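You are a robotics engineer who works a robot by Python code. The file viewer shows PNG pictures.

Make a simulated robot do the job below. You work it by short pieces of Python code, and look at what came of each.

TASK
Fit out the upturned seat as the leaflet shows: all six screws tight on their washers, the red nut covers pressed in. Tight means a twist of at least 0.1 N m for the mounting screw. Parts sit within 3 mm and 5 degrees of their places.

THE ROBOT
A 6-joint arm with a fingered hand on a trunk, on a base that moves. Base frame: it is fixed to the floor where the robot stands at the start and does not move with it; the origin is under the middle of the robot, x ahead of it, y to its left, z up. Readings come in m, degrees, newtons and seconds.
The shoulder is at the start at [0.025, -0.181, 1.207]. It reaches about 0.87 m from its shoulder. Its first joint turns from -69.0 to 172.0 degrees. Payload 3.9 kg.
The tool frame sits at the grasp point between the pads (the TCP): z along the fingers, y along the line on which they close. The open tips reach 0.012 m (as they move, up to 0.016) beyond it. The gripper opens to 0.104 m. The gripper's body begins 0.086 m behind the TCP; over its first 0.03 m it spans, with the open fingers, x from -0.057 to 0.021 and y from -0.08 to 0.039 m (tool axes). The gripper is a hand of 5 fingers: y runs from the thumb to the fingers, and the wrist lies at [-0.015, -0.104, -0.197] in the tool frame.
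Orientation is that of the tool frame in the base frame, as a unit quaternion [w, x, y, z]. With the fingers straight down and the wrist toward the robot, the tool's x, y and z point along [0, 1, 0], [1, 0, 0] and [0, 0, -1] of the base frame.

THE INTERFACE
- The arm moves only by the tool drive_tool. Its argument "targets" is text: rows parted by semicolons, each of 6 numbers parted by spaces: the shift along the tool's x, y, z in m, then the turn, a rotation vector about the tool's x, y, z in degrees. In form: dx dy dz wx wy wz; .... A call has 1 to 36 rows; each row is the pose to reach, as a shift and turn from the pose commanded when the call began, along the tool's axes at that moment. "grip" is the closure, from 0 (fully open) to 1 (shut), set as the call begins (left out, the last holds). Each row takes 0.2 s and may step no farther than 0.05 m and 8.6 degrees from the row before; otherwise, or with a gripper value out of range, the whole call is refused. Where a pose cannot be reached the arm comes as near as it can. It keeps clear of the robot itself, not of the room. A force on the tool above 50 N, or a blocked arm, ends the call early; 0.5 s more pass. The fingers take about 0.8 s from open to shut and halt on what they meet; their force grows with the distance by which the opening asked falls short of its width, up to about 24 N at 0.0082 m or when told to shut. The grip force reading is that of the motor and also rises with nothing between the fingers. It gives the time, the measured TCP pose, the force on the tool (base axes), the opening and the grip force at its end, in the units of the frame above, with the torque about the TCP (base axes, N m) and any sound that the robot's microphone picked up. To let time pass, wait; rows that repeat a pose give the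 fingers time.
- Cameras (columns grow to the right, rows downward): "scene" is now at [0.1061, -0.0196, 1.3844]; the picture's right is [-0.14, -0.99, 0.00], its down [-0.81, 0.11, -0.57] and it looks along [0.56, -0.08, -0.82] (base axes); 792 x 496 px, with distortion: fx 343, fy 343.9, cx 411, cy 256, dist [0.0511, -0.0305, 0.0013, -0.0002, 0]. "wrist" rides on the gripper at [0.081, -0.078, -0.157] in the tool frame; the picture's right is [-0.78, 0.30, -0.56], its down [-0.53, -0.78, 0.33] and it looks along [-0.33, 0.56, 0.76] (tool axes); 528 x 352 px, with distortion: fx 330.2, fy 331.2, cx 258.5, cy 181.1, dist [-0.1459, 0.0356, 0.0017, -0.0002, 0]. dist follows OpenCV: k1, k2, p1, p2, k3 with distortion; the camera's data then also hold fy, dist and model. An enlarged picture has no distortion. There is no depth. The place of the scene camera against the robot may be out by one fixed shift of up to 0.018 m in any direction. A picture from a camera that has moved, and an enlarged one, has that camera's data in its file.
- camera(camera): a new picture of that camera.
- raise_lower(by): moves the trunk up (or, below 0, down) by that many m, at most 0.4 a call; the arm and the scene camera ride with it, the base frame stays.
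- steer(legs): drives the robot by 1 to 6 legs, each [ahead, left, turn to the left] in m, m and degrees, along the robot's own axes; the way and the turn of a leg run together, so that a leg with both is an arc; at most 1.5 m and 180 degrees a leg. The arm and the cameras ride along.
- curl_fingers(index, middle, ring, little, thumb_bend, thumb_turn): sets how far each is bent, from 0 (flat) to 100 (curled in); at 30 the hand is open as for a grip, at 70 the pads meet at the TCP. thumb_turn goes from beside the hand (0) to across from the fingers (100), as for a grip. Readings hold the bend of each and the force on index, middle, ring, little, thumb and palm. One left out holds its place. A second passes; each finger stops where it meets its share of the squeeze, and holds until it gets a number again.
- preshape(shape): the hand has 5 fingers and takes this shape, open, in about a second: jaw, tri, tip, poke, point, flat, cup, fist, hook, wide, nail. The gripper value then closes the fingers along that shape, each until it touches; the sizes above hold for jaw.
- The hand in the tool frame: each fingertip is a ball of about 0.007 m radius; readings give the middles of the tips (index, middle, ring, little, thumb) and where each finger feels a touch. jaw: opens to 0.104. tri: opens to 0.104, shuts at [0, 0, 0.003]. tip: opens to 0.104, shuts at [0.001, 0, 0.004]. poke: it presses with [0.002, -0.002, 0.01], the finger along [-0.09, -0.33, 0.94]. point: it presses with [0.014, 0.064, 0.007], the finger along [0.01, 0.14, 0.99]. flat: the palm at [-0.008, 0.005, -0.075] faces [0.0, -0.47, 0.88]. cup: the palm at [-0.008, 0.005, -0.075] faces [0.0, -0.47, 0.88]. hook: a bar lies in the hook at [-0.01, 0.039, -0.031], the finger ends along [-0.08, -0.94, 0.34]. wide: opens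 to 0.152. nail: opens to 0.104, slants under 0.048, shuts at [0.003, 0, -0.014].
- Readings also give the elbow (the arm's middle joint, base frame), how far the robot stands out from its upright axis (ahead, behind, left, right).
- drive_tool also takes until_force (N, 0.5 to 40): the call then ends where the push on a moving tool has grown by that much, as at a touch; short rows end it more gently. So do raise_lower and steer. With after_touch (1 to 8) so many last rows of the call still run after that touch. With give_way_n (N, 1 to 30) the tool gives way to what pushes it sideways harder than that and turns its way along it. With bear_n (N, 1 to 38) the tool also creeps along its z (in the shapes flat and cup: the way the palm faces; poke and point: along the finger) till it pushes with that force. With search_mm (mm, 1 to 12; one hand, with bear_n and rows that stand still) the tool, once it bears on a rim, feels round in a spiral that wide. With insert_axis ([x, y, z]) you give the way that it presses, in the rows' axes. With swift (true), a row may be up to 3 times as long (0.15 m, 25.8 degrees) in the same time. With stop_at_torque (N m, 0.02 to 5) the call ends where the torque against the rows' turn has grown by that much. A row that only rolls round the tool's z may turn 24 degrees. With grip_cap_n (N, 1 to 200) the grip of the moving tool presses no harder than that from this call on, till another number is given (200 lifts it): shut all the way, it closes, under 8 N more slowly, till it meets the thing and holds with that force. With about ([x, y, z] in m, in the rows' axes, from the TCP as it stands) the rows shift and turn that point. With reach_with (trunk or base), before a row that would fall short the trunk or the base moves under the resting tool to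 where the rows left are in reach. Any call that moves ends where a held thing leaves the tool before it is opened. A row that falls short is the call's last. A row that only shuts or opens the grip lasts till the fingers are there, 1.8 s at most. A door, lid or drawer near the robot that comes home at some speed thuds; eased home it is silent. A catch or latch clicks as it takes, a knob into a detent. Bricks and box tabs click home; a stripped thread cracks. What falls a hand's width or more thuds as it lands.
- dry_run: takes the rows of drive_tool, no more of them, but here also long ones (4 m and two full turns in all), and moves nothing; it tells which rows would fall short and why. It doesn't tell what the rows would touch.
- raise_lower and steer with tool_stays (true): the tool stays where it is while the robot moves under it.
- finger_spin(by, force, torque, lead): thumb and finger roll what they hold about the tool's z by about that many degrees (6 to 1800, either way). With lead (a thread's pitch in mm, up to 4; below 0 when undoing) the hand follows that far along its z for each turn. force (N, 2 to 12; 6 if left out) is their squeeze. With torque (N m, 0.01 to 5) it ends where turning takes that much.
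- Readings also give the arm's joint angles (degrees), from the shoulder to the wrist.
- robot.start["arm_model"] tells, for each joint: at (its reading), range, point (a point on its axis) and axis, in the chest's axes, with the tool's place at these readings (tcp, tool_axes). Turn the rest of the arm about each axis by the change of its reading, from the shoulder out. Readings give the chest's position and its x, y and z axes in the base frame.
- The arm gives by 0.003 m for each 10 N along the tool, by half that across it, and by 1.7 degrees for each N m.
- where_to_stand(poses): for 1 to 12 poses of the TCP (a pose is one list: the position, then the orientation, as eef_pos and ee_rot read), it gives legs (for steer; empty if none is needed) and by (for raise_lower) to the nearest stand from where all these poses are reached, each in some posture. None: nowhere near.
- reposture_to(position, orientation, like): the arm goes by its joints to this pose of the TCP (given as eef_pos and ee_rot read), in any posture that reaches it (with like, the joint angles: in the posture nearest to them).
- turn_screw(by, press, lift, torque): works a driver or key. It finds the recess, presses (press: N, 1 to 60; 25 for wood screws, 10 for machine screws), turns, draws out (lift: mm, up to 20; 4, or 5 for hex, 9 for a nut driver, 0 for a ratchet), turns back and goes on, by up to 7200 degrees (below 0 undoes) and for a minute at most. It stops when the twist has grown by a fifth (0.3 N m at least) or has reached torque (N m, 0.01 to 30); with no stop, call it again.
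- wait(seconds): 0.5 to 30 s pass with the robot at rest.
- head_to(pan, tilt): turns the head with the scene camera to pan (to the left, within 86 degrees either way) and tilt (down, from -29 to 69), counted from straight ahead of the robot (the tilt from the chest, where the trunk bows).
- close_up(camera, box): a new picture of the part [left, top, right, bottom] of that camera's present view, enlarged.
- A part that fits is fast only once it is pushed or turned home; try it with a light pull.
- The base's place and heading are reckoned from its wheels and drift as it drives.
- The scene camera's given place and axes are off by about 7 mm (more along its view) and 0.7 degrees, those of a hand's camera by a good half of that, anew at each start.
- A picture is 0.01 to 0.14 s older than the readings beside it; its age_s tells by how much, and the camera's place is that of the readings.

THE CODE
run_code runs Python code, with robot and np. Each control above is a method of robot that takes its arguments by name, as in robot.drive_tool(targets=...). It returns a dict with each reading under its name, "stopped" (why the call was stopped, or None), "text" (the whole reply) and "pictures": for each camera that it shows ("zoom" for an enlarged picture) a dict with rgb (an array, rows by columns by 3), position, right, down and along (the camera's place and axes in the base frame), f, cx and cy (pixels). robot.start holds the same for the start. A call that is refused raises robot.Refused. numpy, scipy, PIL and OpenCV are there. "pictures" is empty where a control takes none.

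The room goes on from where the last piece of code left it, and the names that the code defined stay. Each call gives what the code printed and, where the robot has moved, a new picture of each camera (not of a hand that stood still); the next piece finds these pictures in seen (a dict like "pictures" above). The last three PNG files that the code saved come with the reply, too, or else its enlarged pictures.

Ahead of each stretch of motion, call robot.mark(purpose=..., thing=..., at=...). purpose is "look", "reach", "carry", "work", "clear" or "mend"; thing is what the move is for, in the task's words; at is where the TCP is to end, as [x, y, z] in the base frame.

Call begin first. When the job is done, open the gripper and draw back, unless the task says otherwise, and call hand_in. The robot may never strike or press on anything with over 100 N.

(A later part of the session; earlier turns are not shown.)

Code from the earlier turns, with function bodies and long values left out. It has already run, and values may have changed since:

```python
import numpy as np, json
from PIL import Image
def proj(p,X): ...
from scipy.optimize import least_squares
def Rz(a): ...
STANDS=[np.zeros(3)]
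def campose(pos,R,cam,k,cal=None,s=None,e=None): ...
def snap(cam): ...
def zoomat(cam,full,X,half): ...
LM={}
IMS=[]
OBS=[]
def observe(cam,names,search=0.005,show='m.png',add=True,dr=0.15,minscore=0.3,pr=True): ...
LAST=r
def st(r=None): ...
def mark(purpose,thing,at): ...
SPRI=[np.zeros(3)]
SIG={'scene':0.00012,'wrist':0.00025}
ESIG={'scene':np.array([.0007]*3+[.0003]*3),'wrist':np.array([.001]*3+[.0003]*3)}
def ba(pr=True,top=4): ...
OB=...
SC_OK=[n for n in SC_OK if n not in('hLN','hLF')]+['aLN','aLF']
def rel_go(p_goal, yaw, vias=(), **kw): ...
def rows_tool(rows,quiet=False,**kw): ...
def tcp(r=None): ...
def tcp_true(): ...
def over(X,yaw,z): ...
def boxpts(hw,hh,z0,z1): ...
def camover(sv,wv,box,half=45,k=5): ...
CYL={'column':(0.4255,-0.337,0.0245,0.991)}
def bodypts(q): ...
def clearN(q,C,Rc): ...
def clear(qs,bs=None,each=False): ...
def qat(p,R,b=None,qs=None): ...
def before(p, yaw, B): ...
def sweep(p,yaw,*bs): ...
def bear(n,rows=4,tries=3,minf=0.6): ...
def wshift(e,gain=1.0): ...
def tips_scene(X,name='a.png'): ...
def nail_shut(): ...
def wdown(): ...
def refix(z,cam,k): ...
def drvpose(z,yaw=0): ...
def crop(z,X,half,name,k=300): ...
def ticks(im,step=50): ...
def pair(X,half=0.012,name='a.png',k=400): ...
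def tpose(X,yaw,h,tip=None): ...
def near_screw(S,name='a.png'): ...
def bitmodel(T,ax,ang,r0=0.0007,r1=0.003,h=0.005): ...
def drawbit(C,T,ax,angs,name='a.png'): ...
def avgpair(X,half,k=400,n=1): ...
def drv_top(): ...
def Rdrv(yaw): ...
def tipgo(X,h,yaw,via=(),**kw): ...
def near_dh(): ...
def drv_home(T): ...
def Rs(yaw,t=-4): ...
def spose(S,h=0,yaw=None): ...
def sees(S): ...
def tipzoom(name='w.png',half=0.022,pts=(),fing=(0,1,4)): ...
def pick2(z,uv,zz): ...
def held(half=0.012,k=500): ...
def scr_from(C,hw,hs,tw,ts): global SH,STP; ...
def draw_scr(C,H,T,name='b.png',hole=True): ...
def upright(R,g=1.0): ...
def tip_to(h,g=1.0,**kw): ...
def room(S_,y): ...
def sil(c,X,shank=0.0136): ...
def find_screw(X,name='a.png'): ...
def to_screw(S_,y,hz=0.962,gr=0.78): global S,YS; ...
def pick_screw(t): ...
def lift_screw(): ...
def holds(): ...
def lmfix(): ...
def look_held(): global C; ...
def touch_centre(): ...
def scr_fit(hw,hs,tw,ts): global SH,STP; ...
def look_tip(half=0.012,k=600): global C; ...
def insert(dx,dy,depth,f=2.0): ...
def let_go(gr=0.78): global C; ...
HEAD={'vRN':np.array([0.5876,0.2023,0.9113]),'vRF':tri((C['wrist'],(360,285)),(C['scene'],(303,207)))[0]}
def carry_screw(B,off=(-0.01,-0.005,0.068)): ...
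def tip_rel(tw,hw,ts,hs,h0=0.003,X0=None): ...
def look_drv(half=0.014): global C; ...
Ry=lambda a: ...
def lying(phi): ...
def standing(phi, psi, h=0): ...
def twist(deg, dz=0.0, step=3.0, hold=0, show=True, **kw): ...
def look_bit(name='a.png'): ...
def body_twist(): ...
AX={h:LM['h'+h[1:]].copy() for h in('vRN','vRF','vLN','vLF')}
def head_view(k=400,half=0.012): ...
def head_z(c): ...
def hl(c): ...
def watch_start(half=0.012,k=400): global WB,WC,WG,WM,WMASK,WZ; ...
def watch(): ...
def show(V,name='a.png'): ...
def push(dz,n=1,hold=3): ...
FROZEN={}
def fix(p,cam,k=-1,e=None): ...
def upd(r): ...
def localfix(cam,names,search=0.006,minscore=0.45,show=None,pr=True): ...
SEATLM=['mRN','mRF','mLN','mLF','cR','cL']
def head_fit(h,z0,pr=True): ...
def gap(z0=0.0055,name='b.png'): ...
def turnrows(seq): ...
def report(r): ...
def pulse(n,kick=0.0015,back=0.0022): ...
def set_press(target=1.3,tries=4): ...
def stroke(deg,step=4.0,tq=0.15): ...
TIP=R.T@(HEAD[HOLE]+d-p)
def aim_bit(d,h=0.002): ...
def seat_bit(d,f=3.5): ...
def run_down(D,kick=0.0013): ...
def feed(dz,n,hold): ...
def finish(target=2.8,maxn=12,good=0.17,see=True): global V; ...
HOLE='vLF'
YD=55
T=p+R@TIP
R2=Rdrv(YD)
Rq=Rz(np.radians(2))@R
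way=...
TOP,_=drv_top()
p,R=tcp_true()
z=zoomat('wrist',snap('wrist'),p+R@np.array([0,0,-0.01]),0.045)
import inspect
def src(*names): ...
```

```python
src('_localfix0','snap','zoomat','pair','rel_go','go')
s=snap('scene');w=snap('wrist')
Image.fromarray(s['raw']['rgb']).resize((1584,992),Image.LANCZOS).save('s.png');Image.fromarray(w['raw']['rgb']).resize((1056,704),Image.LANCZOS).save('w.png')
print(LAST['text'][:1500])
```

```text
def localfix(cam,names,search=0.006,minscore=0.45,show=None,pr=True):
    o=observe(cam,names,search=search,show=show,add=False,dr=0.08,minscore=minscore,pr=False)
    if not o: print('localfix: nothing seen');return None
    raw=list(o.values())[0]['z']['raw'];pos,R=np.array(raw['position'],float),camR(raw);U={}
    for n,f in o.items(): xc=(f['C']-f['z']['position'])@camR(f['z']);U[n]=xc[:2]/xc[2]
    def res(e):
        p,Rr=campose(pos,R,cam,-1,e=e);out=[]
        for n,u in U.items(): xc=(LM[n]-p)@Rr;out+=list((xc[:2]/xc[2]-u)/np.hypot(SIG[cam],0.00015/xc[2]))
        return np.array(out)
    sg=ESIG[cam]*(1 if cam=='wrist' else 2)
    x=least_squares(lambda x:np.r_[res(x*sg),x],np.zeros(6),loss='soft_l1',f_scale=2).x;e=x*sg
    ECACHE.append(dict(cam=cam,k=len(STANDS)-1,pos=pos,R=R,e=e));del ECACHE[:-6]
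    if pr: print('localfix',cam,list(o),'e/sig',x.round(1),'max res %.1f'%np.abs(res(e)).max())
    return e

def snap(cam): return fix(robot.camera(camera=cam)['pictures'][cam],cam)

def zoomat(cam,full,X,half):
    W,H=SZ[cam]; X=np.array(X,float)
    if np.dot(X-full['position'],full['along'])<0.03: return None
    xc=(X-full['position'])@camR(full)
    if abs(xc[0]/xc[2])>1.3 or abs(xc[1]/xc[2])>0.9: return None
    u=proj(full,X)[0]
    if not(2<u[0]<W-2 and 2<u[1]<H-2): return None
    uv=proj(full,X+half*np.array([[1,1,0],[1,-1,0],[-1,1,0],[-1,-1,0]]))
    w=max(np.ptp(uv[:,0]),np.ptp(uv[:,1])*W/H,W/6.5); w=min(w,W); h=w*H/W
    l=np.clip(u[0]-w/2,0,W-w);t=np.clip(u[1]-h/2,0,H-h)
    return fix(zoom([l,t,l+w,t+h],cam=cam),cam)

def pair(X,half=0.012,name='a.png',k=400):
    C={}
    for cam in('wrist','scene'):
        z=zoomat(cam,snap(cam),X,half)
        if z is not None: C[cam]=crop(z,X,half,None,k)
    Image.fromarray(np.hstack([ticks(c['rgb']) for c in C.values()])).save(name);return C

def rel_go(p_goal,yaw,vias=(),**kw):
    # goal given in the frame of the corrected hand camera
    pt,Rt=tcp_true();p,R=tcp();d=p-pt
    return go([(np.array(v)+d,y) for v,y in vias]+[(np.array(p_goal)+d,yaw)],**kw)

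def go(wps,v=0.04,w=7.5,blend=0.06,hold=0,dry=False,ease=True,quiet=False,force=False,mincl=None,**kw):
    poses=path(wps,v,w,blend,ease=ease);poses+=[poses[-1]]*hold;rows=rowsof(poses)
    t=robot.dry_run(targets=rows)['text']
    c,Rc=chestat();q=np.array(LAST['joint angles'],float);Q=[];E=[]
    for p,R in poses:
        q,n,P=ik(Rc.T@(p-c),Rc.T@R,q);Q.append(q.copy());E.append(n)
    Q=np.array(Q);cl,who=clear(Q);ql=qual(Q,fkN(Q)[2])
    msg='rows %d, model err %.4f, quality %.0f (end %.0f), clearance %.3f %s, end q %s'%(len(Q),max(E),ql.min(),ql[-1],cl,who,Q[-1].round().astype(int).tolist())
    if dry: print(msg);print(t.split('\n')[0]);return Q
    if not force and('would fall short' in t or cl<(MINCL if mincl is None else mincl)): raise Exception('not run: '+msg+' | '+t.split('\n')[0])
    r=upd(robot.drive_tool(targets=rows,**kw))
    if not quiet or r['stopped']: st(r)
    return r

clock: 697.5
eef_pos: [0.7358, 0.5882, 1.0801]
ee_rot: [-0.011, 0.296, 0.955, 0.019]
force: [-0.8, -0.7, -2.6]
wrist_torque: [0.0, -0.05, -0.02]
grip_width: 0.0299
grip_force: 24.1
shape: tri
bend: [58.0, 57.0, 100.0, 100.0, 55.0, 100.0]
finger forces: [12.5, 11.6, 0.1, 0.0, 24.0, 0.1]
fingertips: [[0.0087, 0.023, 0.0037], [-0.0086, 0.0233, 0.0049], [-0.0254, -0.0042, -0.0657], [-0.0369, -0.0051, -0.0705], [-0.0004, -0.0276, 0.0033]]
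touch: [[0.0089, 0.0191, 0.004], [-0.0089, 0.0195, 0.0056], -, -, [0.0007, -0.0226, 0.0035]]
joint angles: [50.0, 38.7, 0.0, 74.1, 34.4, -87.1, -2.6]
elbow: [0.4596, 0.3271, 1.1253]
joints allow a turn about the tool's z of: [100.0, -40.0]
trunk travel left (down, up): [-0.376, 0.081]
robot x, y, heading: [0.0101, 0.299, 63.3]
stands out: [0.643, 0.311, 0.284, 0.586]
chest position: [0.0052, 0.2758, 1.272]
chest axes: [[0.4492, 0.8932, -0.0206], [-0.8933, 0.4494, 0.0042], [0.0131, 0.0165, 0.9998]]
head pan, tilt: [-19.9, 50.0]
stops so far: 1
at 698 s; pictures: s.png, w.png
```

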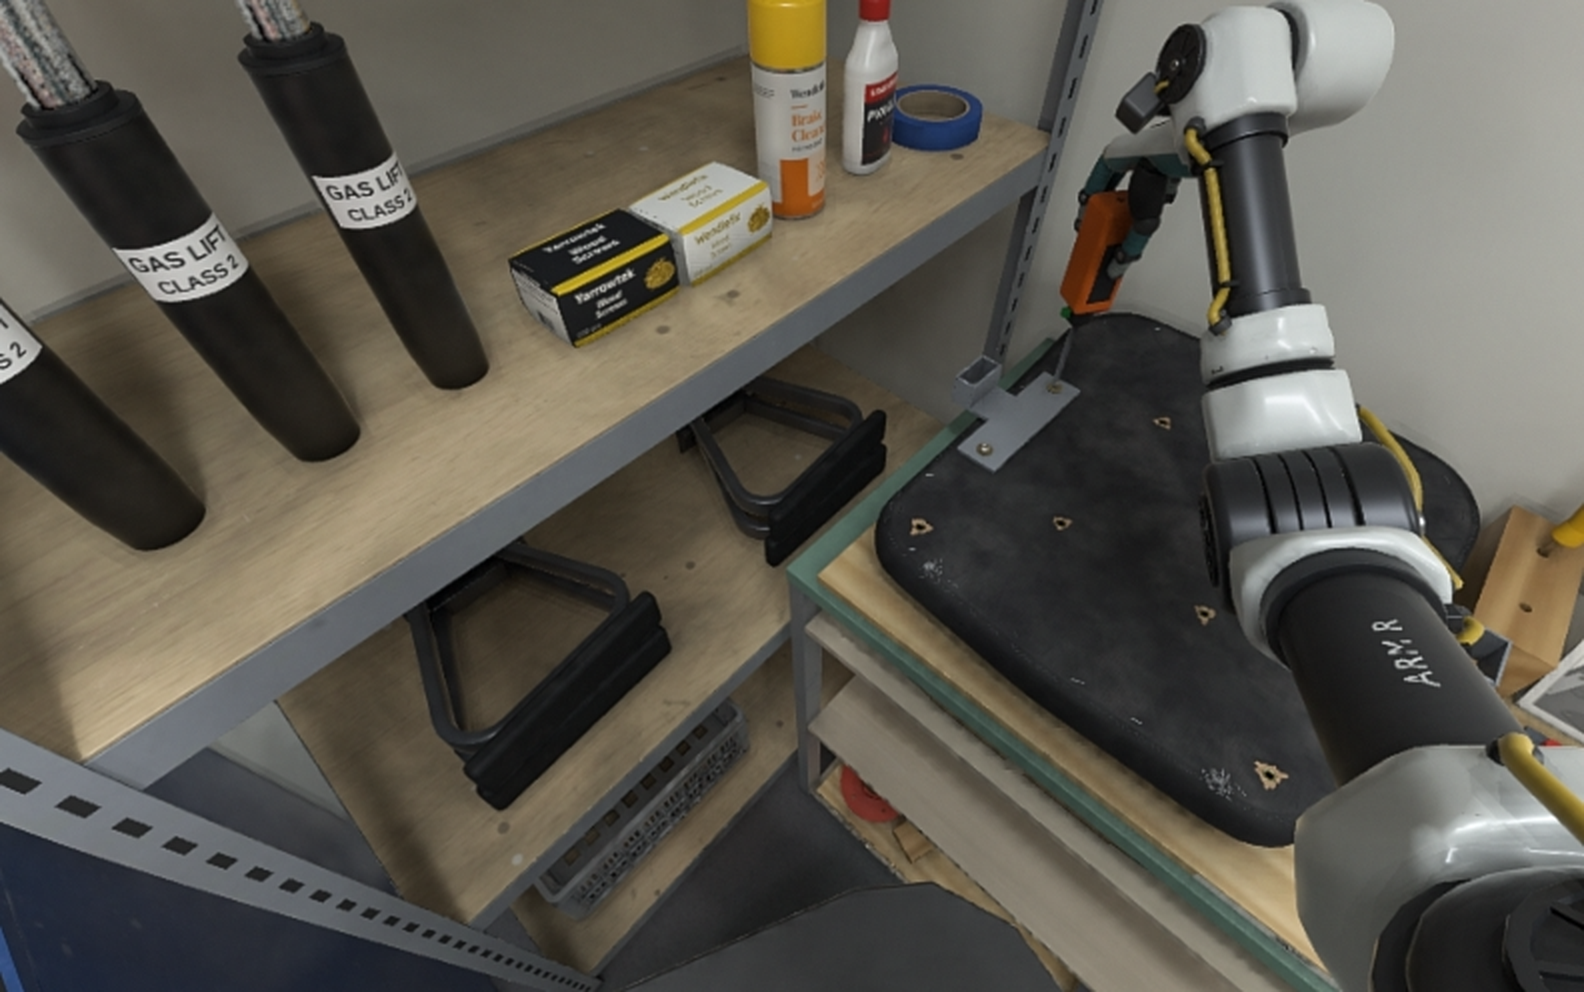

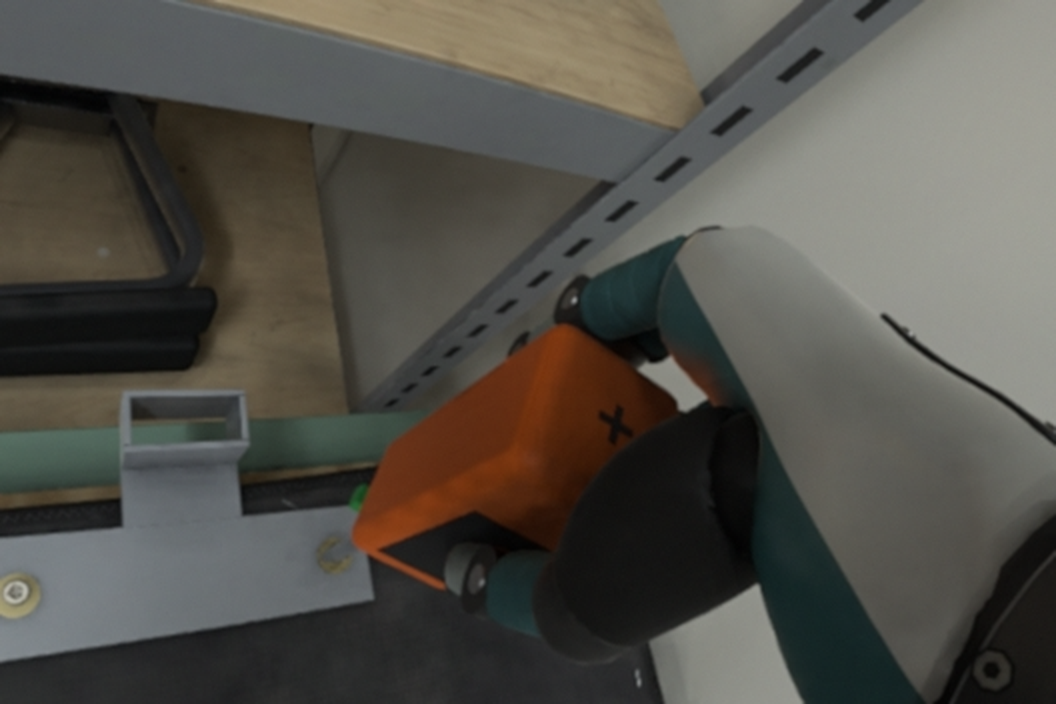

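```python
good=['mRN','mLN','mLF','cR','cL']
localfix('scene',['dh'],0.004,0.6)
o=observe('scene',good+['dh'],search=0.012,add=False,dr=0.06,show=None)
def rigid(A,Bm):
    a,b=A-A.mean(0),Bm-Bm.mean(0);th=np.arctan2((a[:,0]*b[:,1]-a[:,1]*b[:,0]).sum(),(a*b).sum());R=Rz(th)[:2,:2];return th,Bm.mean(0)-R@A.mean(0),R
A=np.array([LM[n][:2] for n in good]);Bm=np.array([o[n]['C'][:2] for n in good])
th,t,R2=rigid(A,Bm);print(np.degrees(th),(A@R2.T+t-Bm)*1000)
print('vLF disp',(R2@LM['vLF'][:2]+t-LM['vLF'][:2])*1000, 'vLN',(R2@LM['vLN'][:2]+t-LM['vLN'][:2])*1000)
print(AX,HEAD)
X=HEAD['vLF'].copy();X[:2]=R2@X[:2]+t
C=pair(X+[-0.003,0,0.002],0.018,'a.png',700)
T_,im=drv_top();print('TOP now',T_*1000,TOP*1000)
p,R=tcp_true();print(p+R@TIP, X)
```

```text
localfix scene ['dh'] e/sig [ 0.   0.3 -0.1 -0.1 -0.  -0.1] max res 0.0
mRN [0.5653 0.3216 0.8948] d(mm)=[2.03 4.16] r=3.54 s=0.93
mLN [0.5698 0.4716 0.8948] d(mm)=[5.82 4.12] r=3.51 s=0.92
mLF [0.7776 0.4602 0.8948] d(mm)=[ 5.47 -1.22] r=3.51 s=0.87
cR [0.4584 0.2248 0.8948] d(mm)=[-0.3   6.83] r=3.58 s=0.90
cL [0.469  0.5747 0.8948] d(mm)=[8.49 6.73] r=3.53 s=0.85
dh [0.7847 0.1013 0.8847] d(mm)=[0.02 0.01] r=5.44 s=0.91
-1.447119083766124 [[ 0.0279  0.0053]
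 [ 0.0202 -0.0263]
 [ 0.1506  0.0635]
 [-0.1251  0.0065]
 [-0.0736 -0.0489]]
vLF disp [ 8.6817 -0.1638] vLN [8.7272 3.4076]
{'vRN': array([0.5886, 0.2023, 0.8948]), 'vRF': array([0.7296, 0.2016, 0.8948]), 'vLN': array([0.5907, 0.5824, 0.8948]), 'vLF': array([0.7317, 0.5816, 0.8948])} {'vRN': array([0.5876, 0.2023, 0.9113]), 'vRF': array([0.729 , 0.2017, 0.9057]), 'vLN': array([0.5903, 0.5823, 0.9105]), 'vLF': array([0.7315, 0.5815, 0.9102])}
TOP now [  5.2189  -0.1514 -50.9357] [  5.2189  -0.1514 -50.9357]
[0.7297 0.5821 0.914 ] [0.7401 0.5814 0.9102]
at 698 s; pictures: a.png
```

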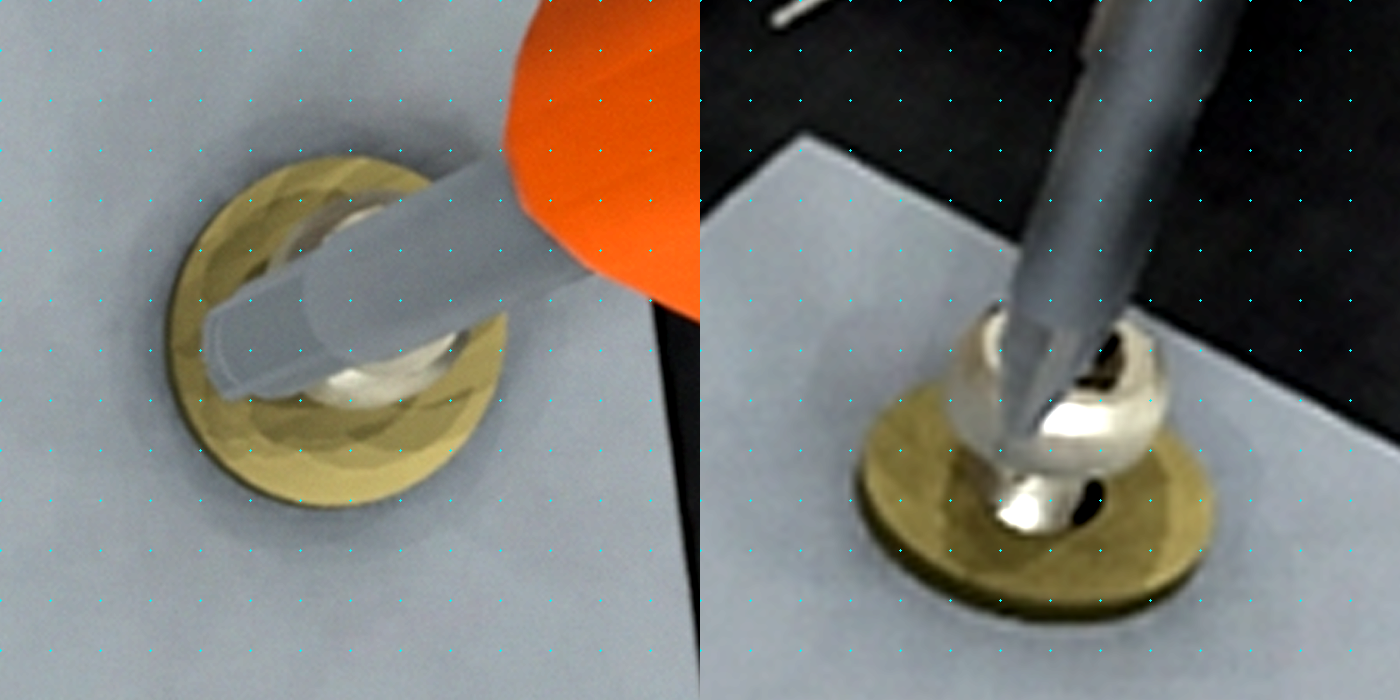

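```python
LM0={k:v.copy() for k,v in LM.items()}
SEATN=[n for n in LM if n[0] in 'hmcva' ]
print(SEATN)
for n in SEATN: LM[n]=np.r_[R2@LM[n][:2]+t,LM[n][2]]
for D_ in(AX,HEAD):
    for n in D_: D_[n]=np.r_[R2@D_[n][:2]+t,D_[n][2]]
SEATROT=np.degrees(th)
print({k:np.round(LM[k],4).tolist() for k in SEATN})
ba_full=ba;OBS0=list(OBS);I0=len(IMS);del OBS[:]
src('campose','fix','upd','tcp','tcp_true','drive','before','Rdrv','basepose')
print(OB.keys(),CYL, ESIG,SIG,len(STANDS),STANDS[-1],SPRI[-1])
```

```text
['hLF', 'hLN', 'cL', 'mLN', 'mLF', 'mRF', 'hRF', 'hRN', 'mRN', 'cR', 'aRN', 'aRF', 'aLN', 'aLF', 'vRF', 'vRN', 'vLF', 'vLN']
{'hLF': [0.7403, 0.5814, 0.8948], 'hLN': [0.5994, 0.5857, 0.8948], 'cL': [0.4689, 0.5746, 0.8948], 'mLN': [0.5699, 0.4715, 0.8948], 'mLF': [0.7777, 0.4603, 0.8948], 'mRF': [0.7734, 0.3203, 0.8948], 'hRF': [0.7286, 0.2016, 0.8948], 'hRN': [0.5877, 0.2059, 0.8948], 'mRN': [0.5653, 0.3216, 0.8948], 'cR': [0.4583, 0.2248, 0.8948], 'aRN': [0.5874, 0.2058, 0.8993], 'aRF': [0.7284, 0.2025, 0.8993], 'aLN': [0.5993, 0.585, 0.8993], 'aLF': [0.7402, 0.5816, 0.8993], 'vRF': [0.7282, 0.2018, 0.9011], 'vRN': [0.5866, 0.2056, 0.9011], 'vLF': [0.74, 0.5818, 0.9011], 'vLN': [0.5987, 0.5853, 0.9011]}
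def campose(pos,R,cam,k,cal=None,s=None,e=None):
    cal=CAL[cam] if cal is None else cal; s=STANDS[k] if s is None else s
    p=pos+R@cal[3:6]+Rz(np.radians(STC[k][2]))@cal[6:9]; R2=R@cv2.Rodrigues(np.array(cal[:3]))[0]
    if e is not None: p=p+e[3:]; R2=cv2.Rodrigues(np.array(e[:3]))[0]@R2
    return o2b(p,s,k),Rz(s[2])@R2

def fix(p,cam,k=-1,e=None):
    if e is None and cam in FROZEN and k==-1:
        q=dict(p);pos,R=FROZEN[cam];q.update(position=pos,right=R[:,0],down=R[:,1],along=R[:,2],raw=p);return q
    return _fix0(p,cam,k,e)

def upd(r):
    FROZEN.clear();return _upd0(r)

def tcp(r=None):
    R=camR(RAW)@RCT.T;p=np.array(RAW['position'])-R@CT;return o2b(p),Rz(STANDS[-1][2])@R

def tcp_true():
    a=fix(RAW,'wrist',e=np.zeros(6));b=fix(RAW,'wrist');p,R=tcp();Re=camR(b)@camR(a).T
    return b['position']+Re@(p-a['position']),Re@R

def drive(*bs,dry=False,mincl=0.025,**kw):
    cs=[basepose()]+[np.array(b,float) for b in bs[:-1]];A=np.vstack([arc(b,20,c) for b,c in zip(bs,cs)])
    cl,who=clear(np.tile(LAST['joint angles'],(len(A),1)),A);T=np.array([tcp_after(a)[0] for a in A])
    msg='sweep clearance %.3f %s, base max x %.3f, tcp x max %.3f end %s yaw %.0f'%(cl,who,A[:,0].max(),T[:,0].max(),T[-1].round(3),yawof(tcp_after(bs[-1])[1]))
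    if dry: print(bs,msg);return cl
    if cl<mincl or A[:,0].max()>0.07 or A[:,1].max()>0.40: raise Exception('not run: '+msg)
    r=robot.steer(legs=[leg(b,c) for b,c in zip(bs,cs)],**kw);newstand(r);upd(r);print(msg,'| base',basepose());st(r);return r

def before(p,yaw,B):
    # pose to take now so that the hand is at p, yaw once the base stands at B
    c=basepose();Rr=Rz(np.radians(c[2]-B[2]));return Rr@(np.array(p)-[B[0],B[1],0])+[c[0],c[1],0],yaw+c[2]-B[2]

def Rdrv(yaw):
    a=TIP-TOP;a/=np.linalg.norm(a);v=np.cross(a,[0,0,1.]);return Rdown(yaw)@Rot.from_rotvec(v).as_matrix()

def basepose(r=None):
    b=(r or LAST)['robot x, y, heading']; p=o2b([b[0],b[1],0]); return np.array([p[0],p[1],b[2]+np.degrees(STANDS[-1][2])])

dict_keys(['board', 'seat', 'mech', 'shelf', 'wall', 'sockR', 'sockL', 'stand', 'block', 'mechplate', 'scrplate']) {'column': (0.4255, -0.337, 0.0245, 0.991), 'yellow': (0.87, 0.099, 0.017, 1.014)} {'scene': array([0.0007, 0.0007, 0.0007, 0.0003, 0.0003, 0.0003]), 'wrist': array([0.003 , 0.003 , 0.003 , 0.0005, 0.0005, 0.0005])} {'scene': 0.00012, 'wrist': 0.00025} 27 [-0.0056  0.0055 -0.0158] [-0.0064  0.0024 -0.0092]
at 698 s; pictures: none, as the robot has not moved
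```

```python
def ba(pr=False):
    # only the present stand; marks and camera mounts stay as found
    k=len(STANDS)-1;ob=[o for o in OBS if IMS[o[0]]['k']==k];I=sorted({o[0] for o in ob})
    if not ob: return
    def res(x):
        out=[]
        for j,i in enumerate(I):
            im=IMS[i];cam=im['cam'];e=x[3+6*j:9+6*j]*ESIG[cam];p,Rr=campose(im['pos'],im['R'],cam,k,s=x[:3]*1e-3,e=e)
            for o in ob:
                if o[0]==i: xc=(LM[o[1]]-p)@Rr;out+=list((xc[:2]/xc[2]-o[2])/np.hypot(SIG[cam],0.00015/xc[2]))
        return np.r_[out,x[3:],(x[:3]*1e-3-SPRI[k])/[0.03,0.03,0.05]]
    s=least_squares(res,np.r_[STANDS[k]*1e3,np.zeros(6*len(I))],loss='soft_l1',f_scale=2);STANDS[k]=s.x[:3]*1e-3
    for j,i in enumerate(I): IMS[i]['e']=s.x[3+6*j:9+6*j]*ESIG[IMS[i]['cam']]
    if pr: print('stand',s.x[:3].round(1),'max res %.1f'%np.abs(s.fun).max())
SC_OK[:]=['kF','kN','s4','cL','mLN','mLF','mRF','mRN','cR','dh']
look_drv(0.018)
for cam in C: print(cam,proj(C[cam],HEAD[HOLE]),proj(C[cam],tcp_true()[0]+tcp_true()[1]@TIP))
```

```text
localfix: nothing seen
expected tip - head [-10.42   0.71   3.77]
wrist [[294.4522 302.4298]] [[141.157  314.3238]]
scene [[295.4663 312.8354]] [[212.3208 344.5905]]
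at 698 s; pictures: a.png
```

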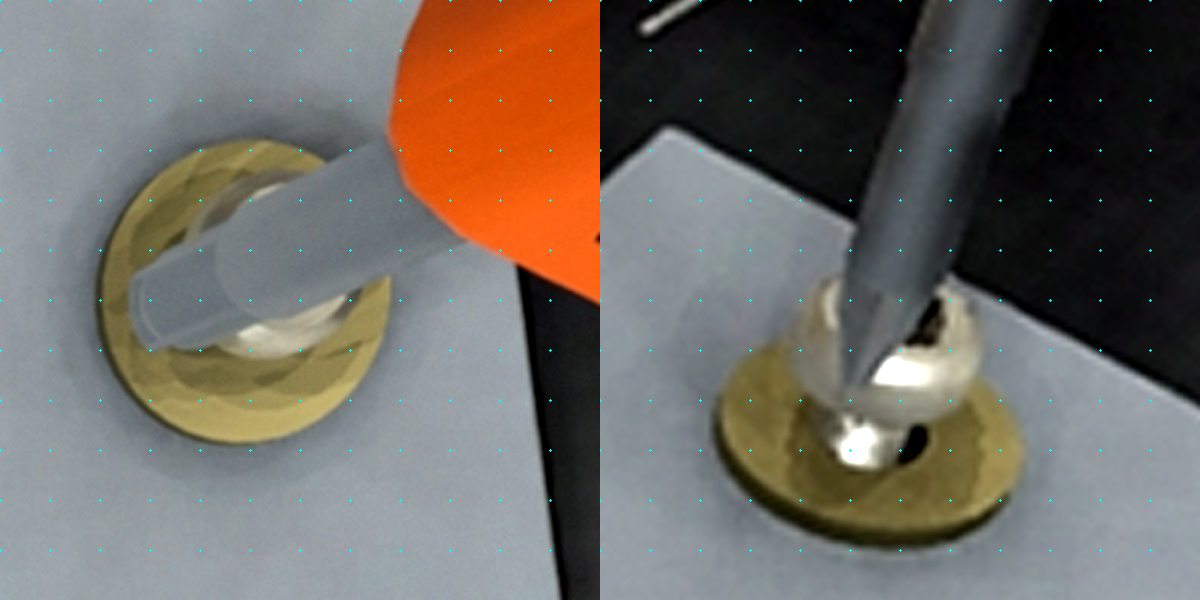

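```python
d=tip_rel((148,312),(290,258),(252,388),(298,312),0.004,X0=HEAD[HOLE])
d=tip_rel((148,312),(290,258),(252,388),(298,312),0.002,X0=HEAD[HOLE])
```

```text
tip-hole [-10.    -1.94   2.5 ] [-0.8  0.9  0.  -1.9 -2.1]
tip-hole [-9.42 -1.79  1.5 ] [-0.1  0.6 -0.3 -0.7 -0.7]
at 698 s; pictures: none, as the robot has not moved
```

```python
p,R=tcp()
robot.mark(purpose='reach',thing='far left bracket screw, with the driver',at=(p+[0.0094,0.0018,0.002]).tolist())
r=rows_tool([R.T@np.array(v) for v in ([0,0,0.003],[0.005,0.001,0.0035],[0.0094,0.0018,0.003])],quiet=True);st(r)
look_drv(0.014)
```

```text
t=698.7 p=[0.7428 0.5822 1.0839] yaw=54.52 tilt=[-0.58  2.42] F=[0.7, 0.3, -2.9] T=[0.0, -0.05, -0.03] w=0.0299 gf=24.2 ff=[12.5, 11.6, 0.0, 0.0, 24.1, 0.0] q=[52, 38, 0, 71, 34, -86, -4] cz=1.272 stop=None
   > touch: [[0.0094, 0.0193, 0.0041], [-0.0085, 0.0186, 0.0046], -, -, [0.0001, -0.0235, 0.0037]]
   > joints allow a turn about the tool's z of: [100.0, -40.0]
   > stops so far: 1
localfix: nothing seen
expected tip - head [-0.92  1.83  7.47]
at 699 s; pictures: scene, wrist, a.png
```

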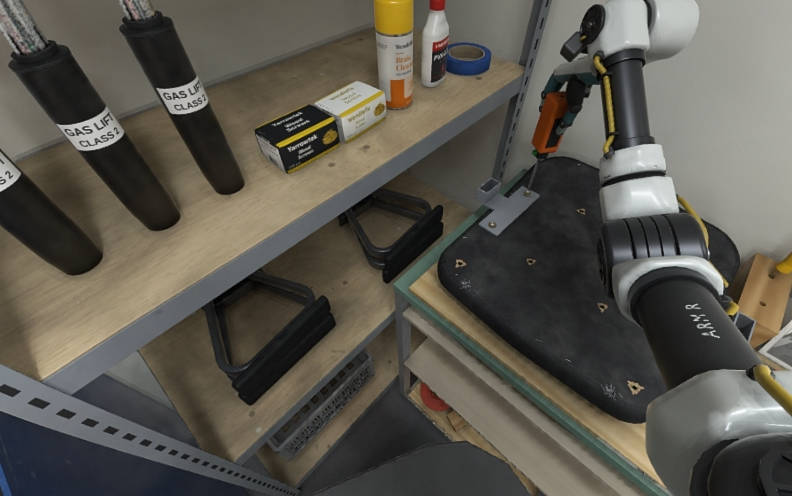

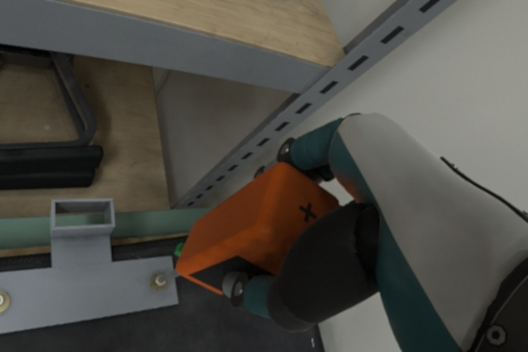

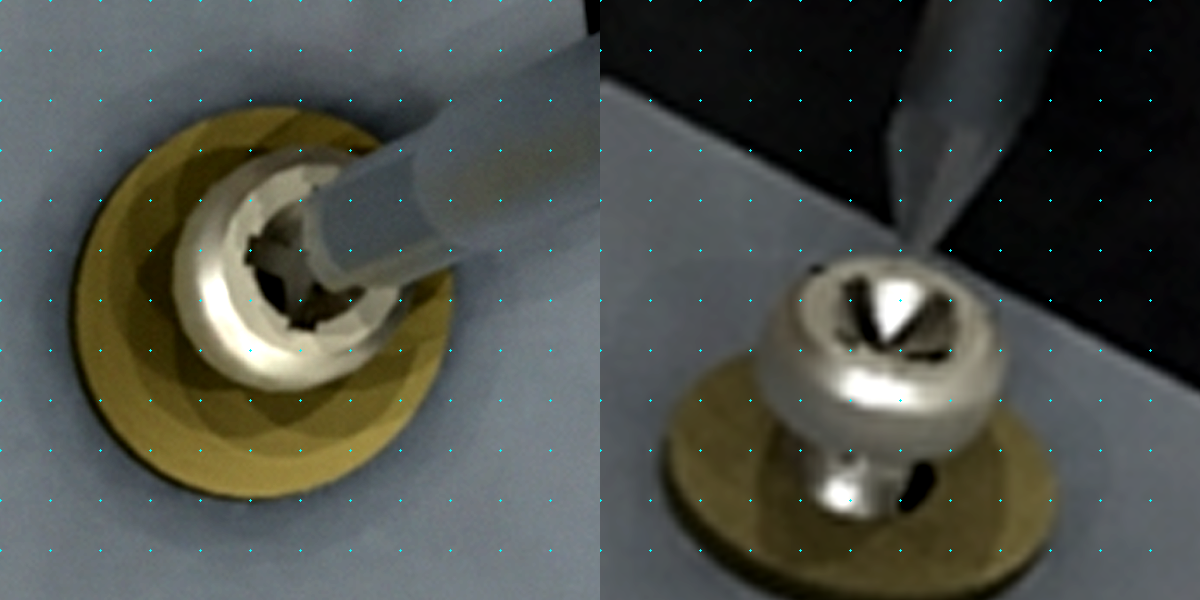

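```python
d=tip_rel((326,248),(316,258),(318,255),(295,315),0.0035,X0=HEAD[HOLE])
p,R=tcp_true();print('TIP by this',R.T@(HEAD[HOLE]+d-p)*1000,TIP*1000)
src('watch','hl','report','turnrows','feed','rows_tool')
```

```text
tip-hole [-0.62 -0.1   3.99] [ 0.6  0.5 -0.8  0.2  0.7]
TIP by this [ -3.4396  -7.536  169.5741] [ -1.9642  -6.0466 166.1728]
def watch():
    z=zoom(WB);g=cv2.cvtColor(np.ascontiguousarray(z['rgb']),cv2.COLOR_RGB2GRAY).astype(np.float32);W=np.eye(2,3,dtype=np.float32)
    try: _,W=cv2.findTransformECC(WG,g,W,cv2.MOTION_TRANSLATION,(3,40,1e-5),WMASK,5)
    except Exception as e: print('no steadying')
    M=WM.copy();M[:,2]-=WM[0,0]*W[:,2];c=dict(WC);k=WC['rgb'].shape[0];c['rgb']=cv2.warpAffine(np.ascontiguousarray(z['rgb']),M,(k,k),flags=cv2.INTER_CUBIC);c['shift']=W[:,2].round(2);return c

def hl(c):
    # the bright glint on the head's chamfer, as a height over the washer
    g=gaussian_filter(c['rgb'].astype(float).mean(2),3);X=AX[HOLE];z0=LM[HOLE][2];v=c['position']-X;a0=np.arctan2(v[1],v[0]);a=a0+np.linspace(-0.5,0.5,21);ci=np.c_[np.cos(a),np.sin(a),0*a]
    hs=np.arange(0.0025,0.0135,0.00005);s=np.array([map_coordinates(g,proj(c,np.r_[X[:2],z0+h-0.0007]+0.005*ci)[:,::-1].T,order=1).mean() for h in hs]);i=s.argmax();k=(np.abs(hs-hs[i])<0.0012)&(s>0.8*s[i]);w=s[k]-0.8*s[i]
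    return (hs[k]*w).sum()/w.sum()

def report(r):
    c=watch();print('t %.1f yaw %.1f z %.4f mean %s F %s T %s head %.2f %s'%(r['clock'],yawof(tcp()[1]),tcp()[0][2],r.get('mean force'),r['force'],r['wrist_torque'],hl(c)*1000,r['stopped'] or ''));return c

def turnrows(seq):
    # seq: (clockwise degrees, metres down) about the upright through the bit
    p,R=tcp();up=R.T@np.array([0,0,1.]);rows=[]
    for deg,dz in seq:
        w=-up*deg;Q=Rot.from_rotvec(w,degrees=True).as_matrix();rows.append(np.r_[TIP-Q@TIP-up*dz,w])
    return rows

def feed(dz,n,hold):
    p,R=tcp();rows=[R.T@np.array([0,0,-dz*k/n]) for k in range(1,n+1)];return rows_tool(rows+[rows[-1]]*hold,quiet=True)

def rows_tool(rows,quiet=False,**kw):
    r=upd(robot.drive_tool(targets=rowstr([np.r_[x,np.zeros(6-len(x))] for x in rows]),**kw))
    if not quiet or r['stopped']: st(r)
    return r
at 699 s; pictures: none, as the robot has not moved
```

```python
TIP=R.T@(HEAD[HOLE]+d-p);TOP=TOP+[0,0,0.003]
robot.mark(purpose='work',thing='far left bracket screw: drive it tight',at=(tcp()[0]-d-[0,0,0.007]).tolist())
V=[watch_start()];H0=hl(V[0]);print('H0',H0)
r=seat_bit(d);st(r)
set_press()
V.append(report(LAST));
Image.fromarray(np.hstack([v['rgb'] for v in V])).save('b.png')
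```

```text
washer [-0.6  -1.38  0.  ] 0.39
H0 0.009768835954033859
t=701.2 p=[0.7439 0.5838 1.0769] yaw=54.48 tilt=[-0.58  2.48] F=[-0.3, 0.4, -0.6] T=[-0.03, 0.01, -0.03] w=0.0299 gf=23.8 ff=[12.6, 11.6, 0.0, 0.0, 24.3, 0.0] q=[52, 38, 0, 70, 34, -85, -5] cz=1.272 stop=None
   > touch: [[0.009, 0.0193, 0.0032], [-0.0092, 0.0187, 0.0051], -, -, [0.0001, -0.0226, 0.0035]]
   > joints allow a turn about the tool's z of: [100.0, -40.0]
   > stops so far: 1
  press: 0.73 mm -> [0.07, -0.22, 1.76]
t 702.3 yaw 54.5 z 1.0767 mean [0.07, -0.22, 1.76] F [-0.4, -0.4, 2.7] T [-0.02, -0.02, -0.01] head 9.59
at 702 s; pictures: scene, wrist, b.png
```

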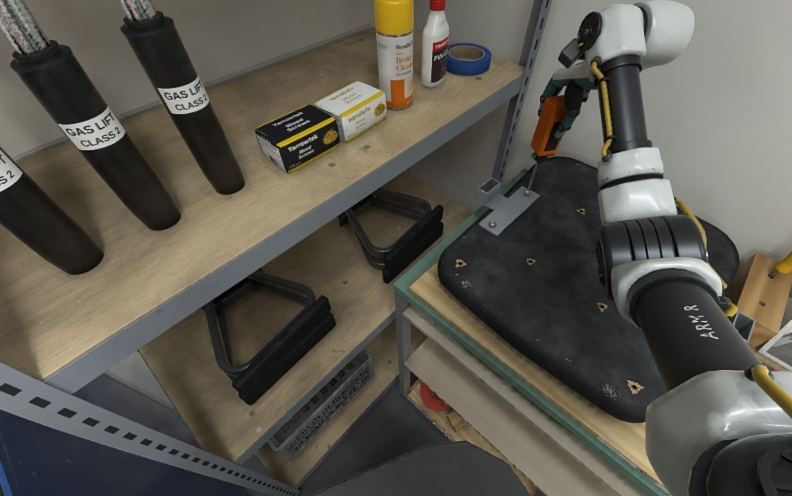

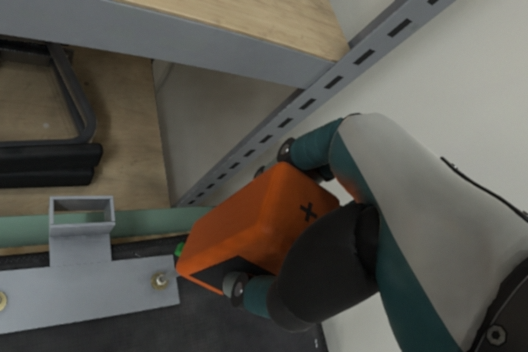

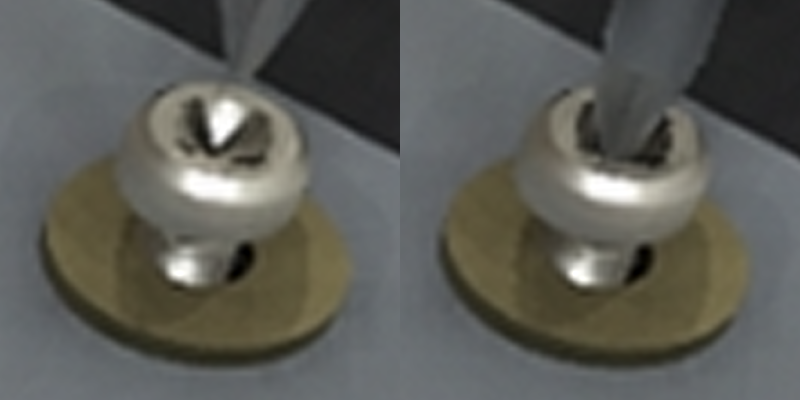

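```python
V.append(run_down(0.0042))
Image.fromarray(np.hstack([v['rgb'] for v in V])).save('b.png')
```

```text
t 709.9 yaw 52.7 z 1.0734 mean None F [-1.0, -0.4, 4.8] T [-0.03, 0.0, -0.04] head 6.38 
left 1.51
at 710 s; pictures: scene, wrist, b.png
```

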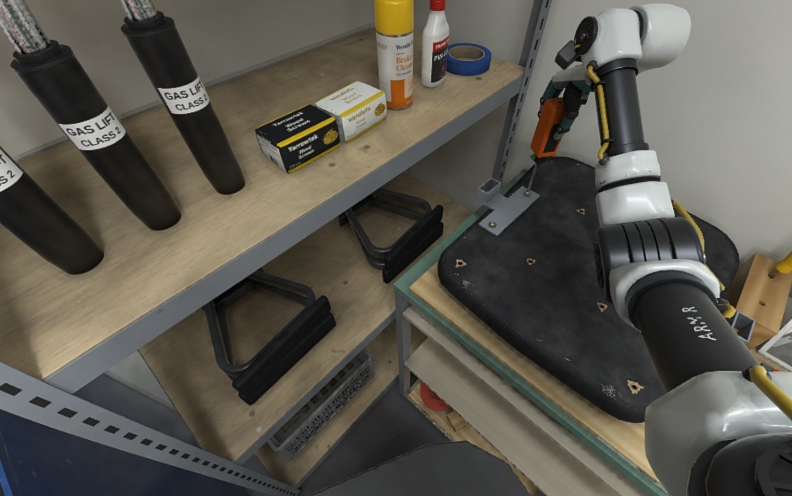

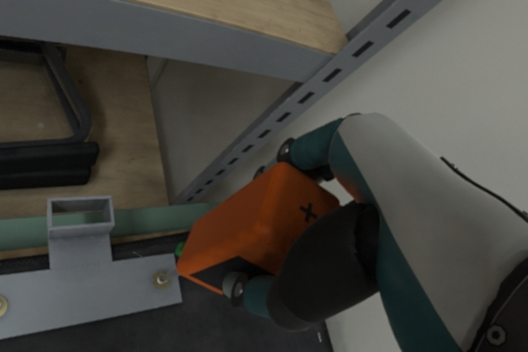

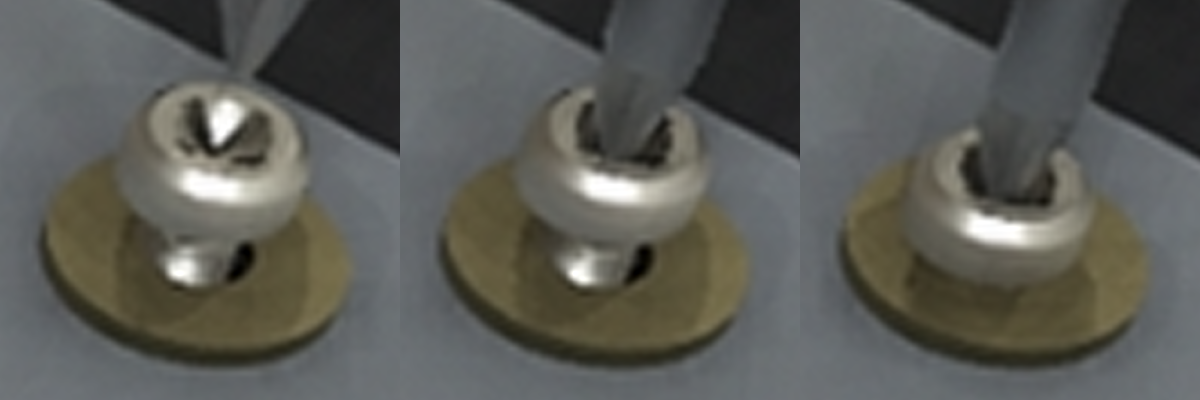

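```python
V=[V[-1]];finish()
Image.fromarray(np.hstack([v['rgb'] for v in V[-4:]])).save('b.png');st(LAST)
```

```text
t 714.9 dz -0.41 mean [-0.34, -0.16, 0.53] T [0.02, 0.01, -0.01] left 0.27
t 716.2 dz 1.03 mean [-0.16, -0.28, 2.08] T [0.03, 0.01, -0.04] left 0.22
t 717.5 dz 0.33 mean [-0.12, 0.16, 2.96] T [0.0, 0.0, 0.02] left 0.19
t 719.3 dz -0.07 mean [-0.08, 0.2, 1.94] T [0.02, -0.01, 0.02] left -0.22
t 720.9 dz 0.39 mean [0.08, 0.1, -0.36] T [0.01, 0.0, 0.01] left -0.18
t 722.4 dz 1.10 mean [-0.19, -0.01, 3.33] T [0.01, 0.04, 0.22] left -0.27
t=722.4 p=[0.7443 0.5854 1.0686] yaw=52.96 tilt=[-0.6   2.42] F=[0.6, 0.5, 2.6] T=[0.01, 0.04, 0.22] w=0.0302 gf=23.9 ff=[11.5, 13.2, 0.0, 0.1, 24.7, 0.0] q=[51, 38, 0, 70, 32, -84, -3] cz=1.272 stop=None
   > mean force: [-0.19, -0.01, 3.33]
   > touch: [[0.0092, 0.0183, 0.0045], [-0.0084, 0.0203, 0.0041], -, -, [-0.0023, -0.0229, 0.0032]]
   > joints allow a turn about the tool's z of: [90.0, -40.0]
   > stops so far: 1
at 723 s; pictures: scene, wrist, b.png
```

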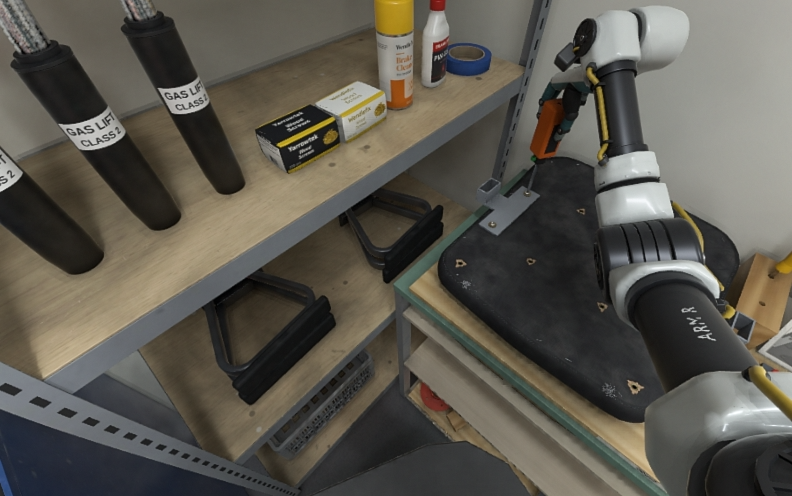

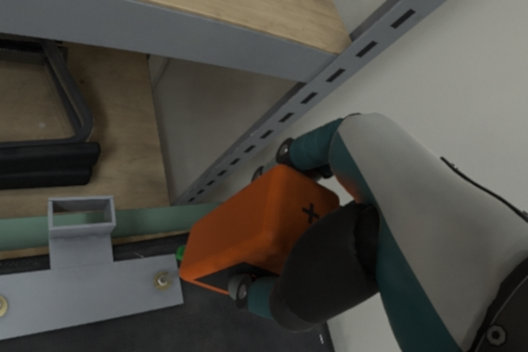

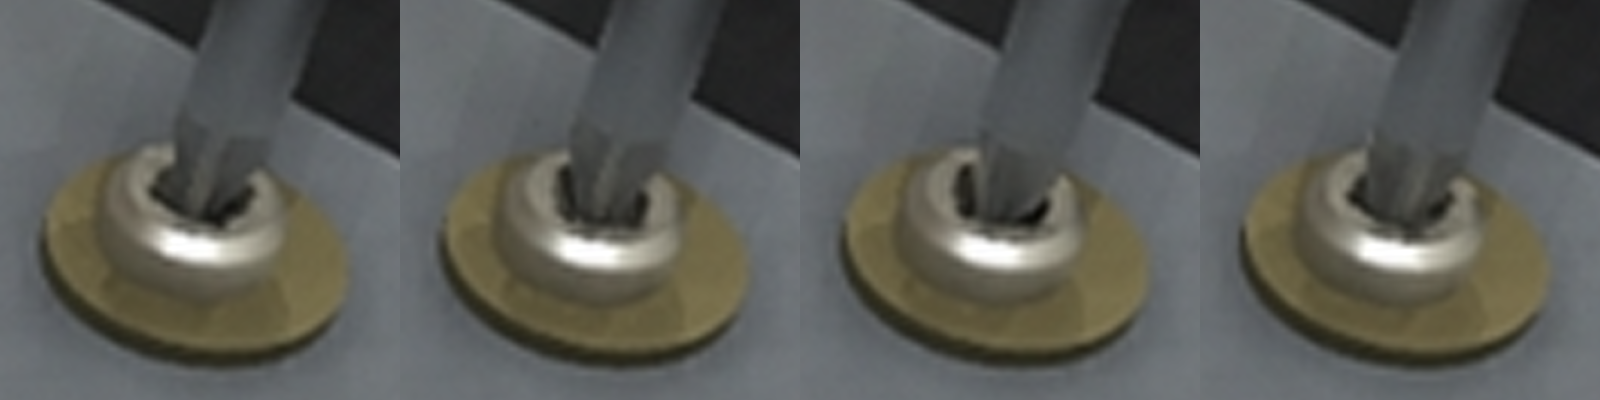

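```python
p,R=tcp()
robot.mark(purpose='clear',thing='driver out of the far left screw',at=(p+[0,0,0.03]).tolist())
r=rows_tool(turnrows([(-0.3,-0.0012),(-1.5,-0.002),(-3.0,-0.0026),(-3.5,-0.004),(-3.5,-0.007),(-3.5,-0.012),(-3.5,-0.02),(-3.5,-0.03)]),quiet=True);st(r)
o=observe('scene',good+['dh'],search=0.006,add=False,dr=0.06,show=None)
TOPn,im=drv_top();print(TOPn*1000)
gap()
C=pair(HEAD[HOLE]+[0,0,0.008],0.025,'a.png',600)
```

```text
t=724.8 p=[0.7442 0.5832 1.0974] yaw=56.35 tilt=[-0.55  2.18] F=[-0.6, 0.9, -2.8] T=[0.0, 0.01, 0.0] w=0.0301 gf=23.6 ff=[13.5, 10.2, 0.0, 0.0, 23.6, 0.0] q=[55, 38, 0, 69, 34, -88, -7] cz=1.272 stop=None
   > touch: [[0.0064, 0.0193, 0.0037], [-0.0091, 0.0171, 0.0045], -, -, [0.0043, -0.0227, 0.0028]]
   > joints allow a turn about the tool's z of: [100.0, -30.0]
   > stops so far: 1
mRN [0.5659 0.3216 0.8948] d(mm)=[0.58 0.02] r=3.54 s=0.74
mLN [0.5702 0.4716 0.8948] d(mm)=[0.35 0.07] r=3.53 s=0.73
mLF [0.7782 0.4604 0.8948] d(mm)=[0.54 0.12] r=3.54 s=0.68
cR [0.4588 0.2248 0.8948] d(mm)=[0.51 0.  ] r=3.58 s=0.73
cL [0.4693 0.5747 0.8948] d(mm)=[0.39 0.04] r=3.51 s=0.63
dh [0.7854 0.1011 0.8847] d(mm)=[ 0.73 -0.11] r=5.44 s=0.88
[  7.9069   0.3616 -50.8504]
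top face: height 3.98 (score 0.42, side 0.00) glint 4.40
at 725 s; pictures: scene, wrist, b.png, a.png
```

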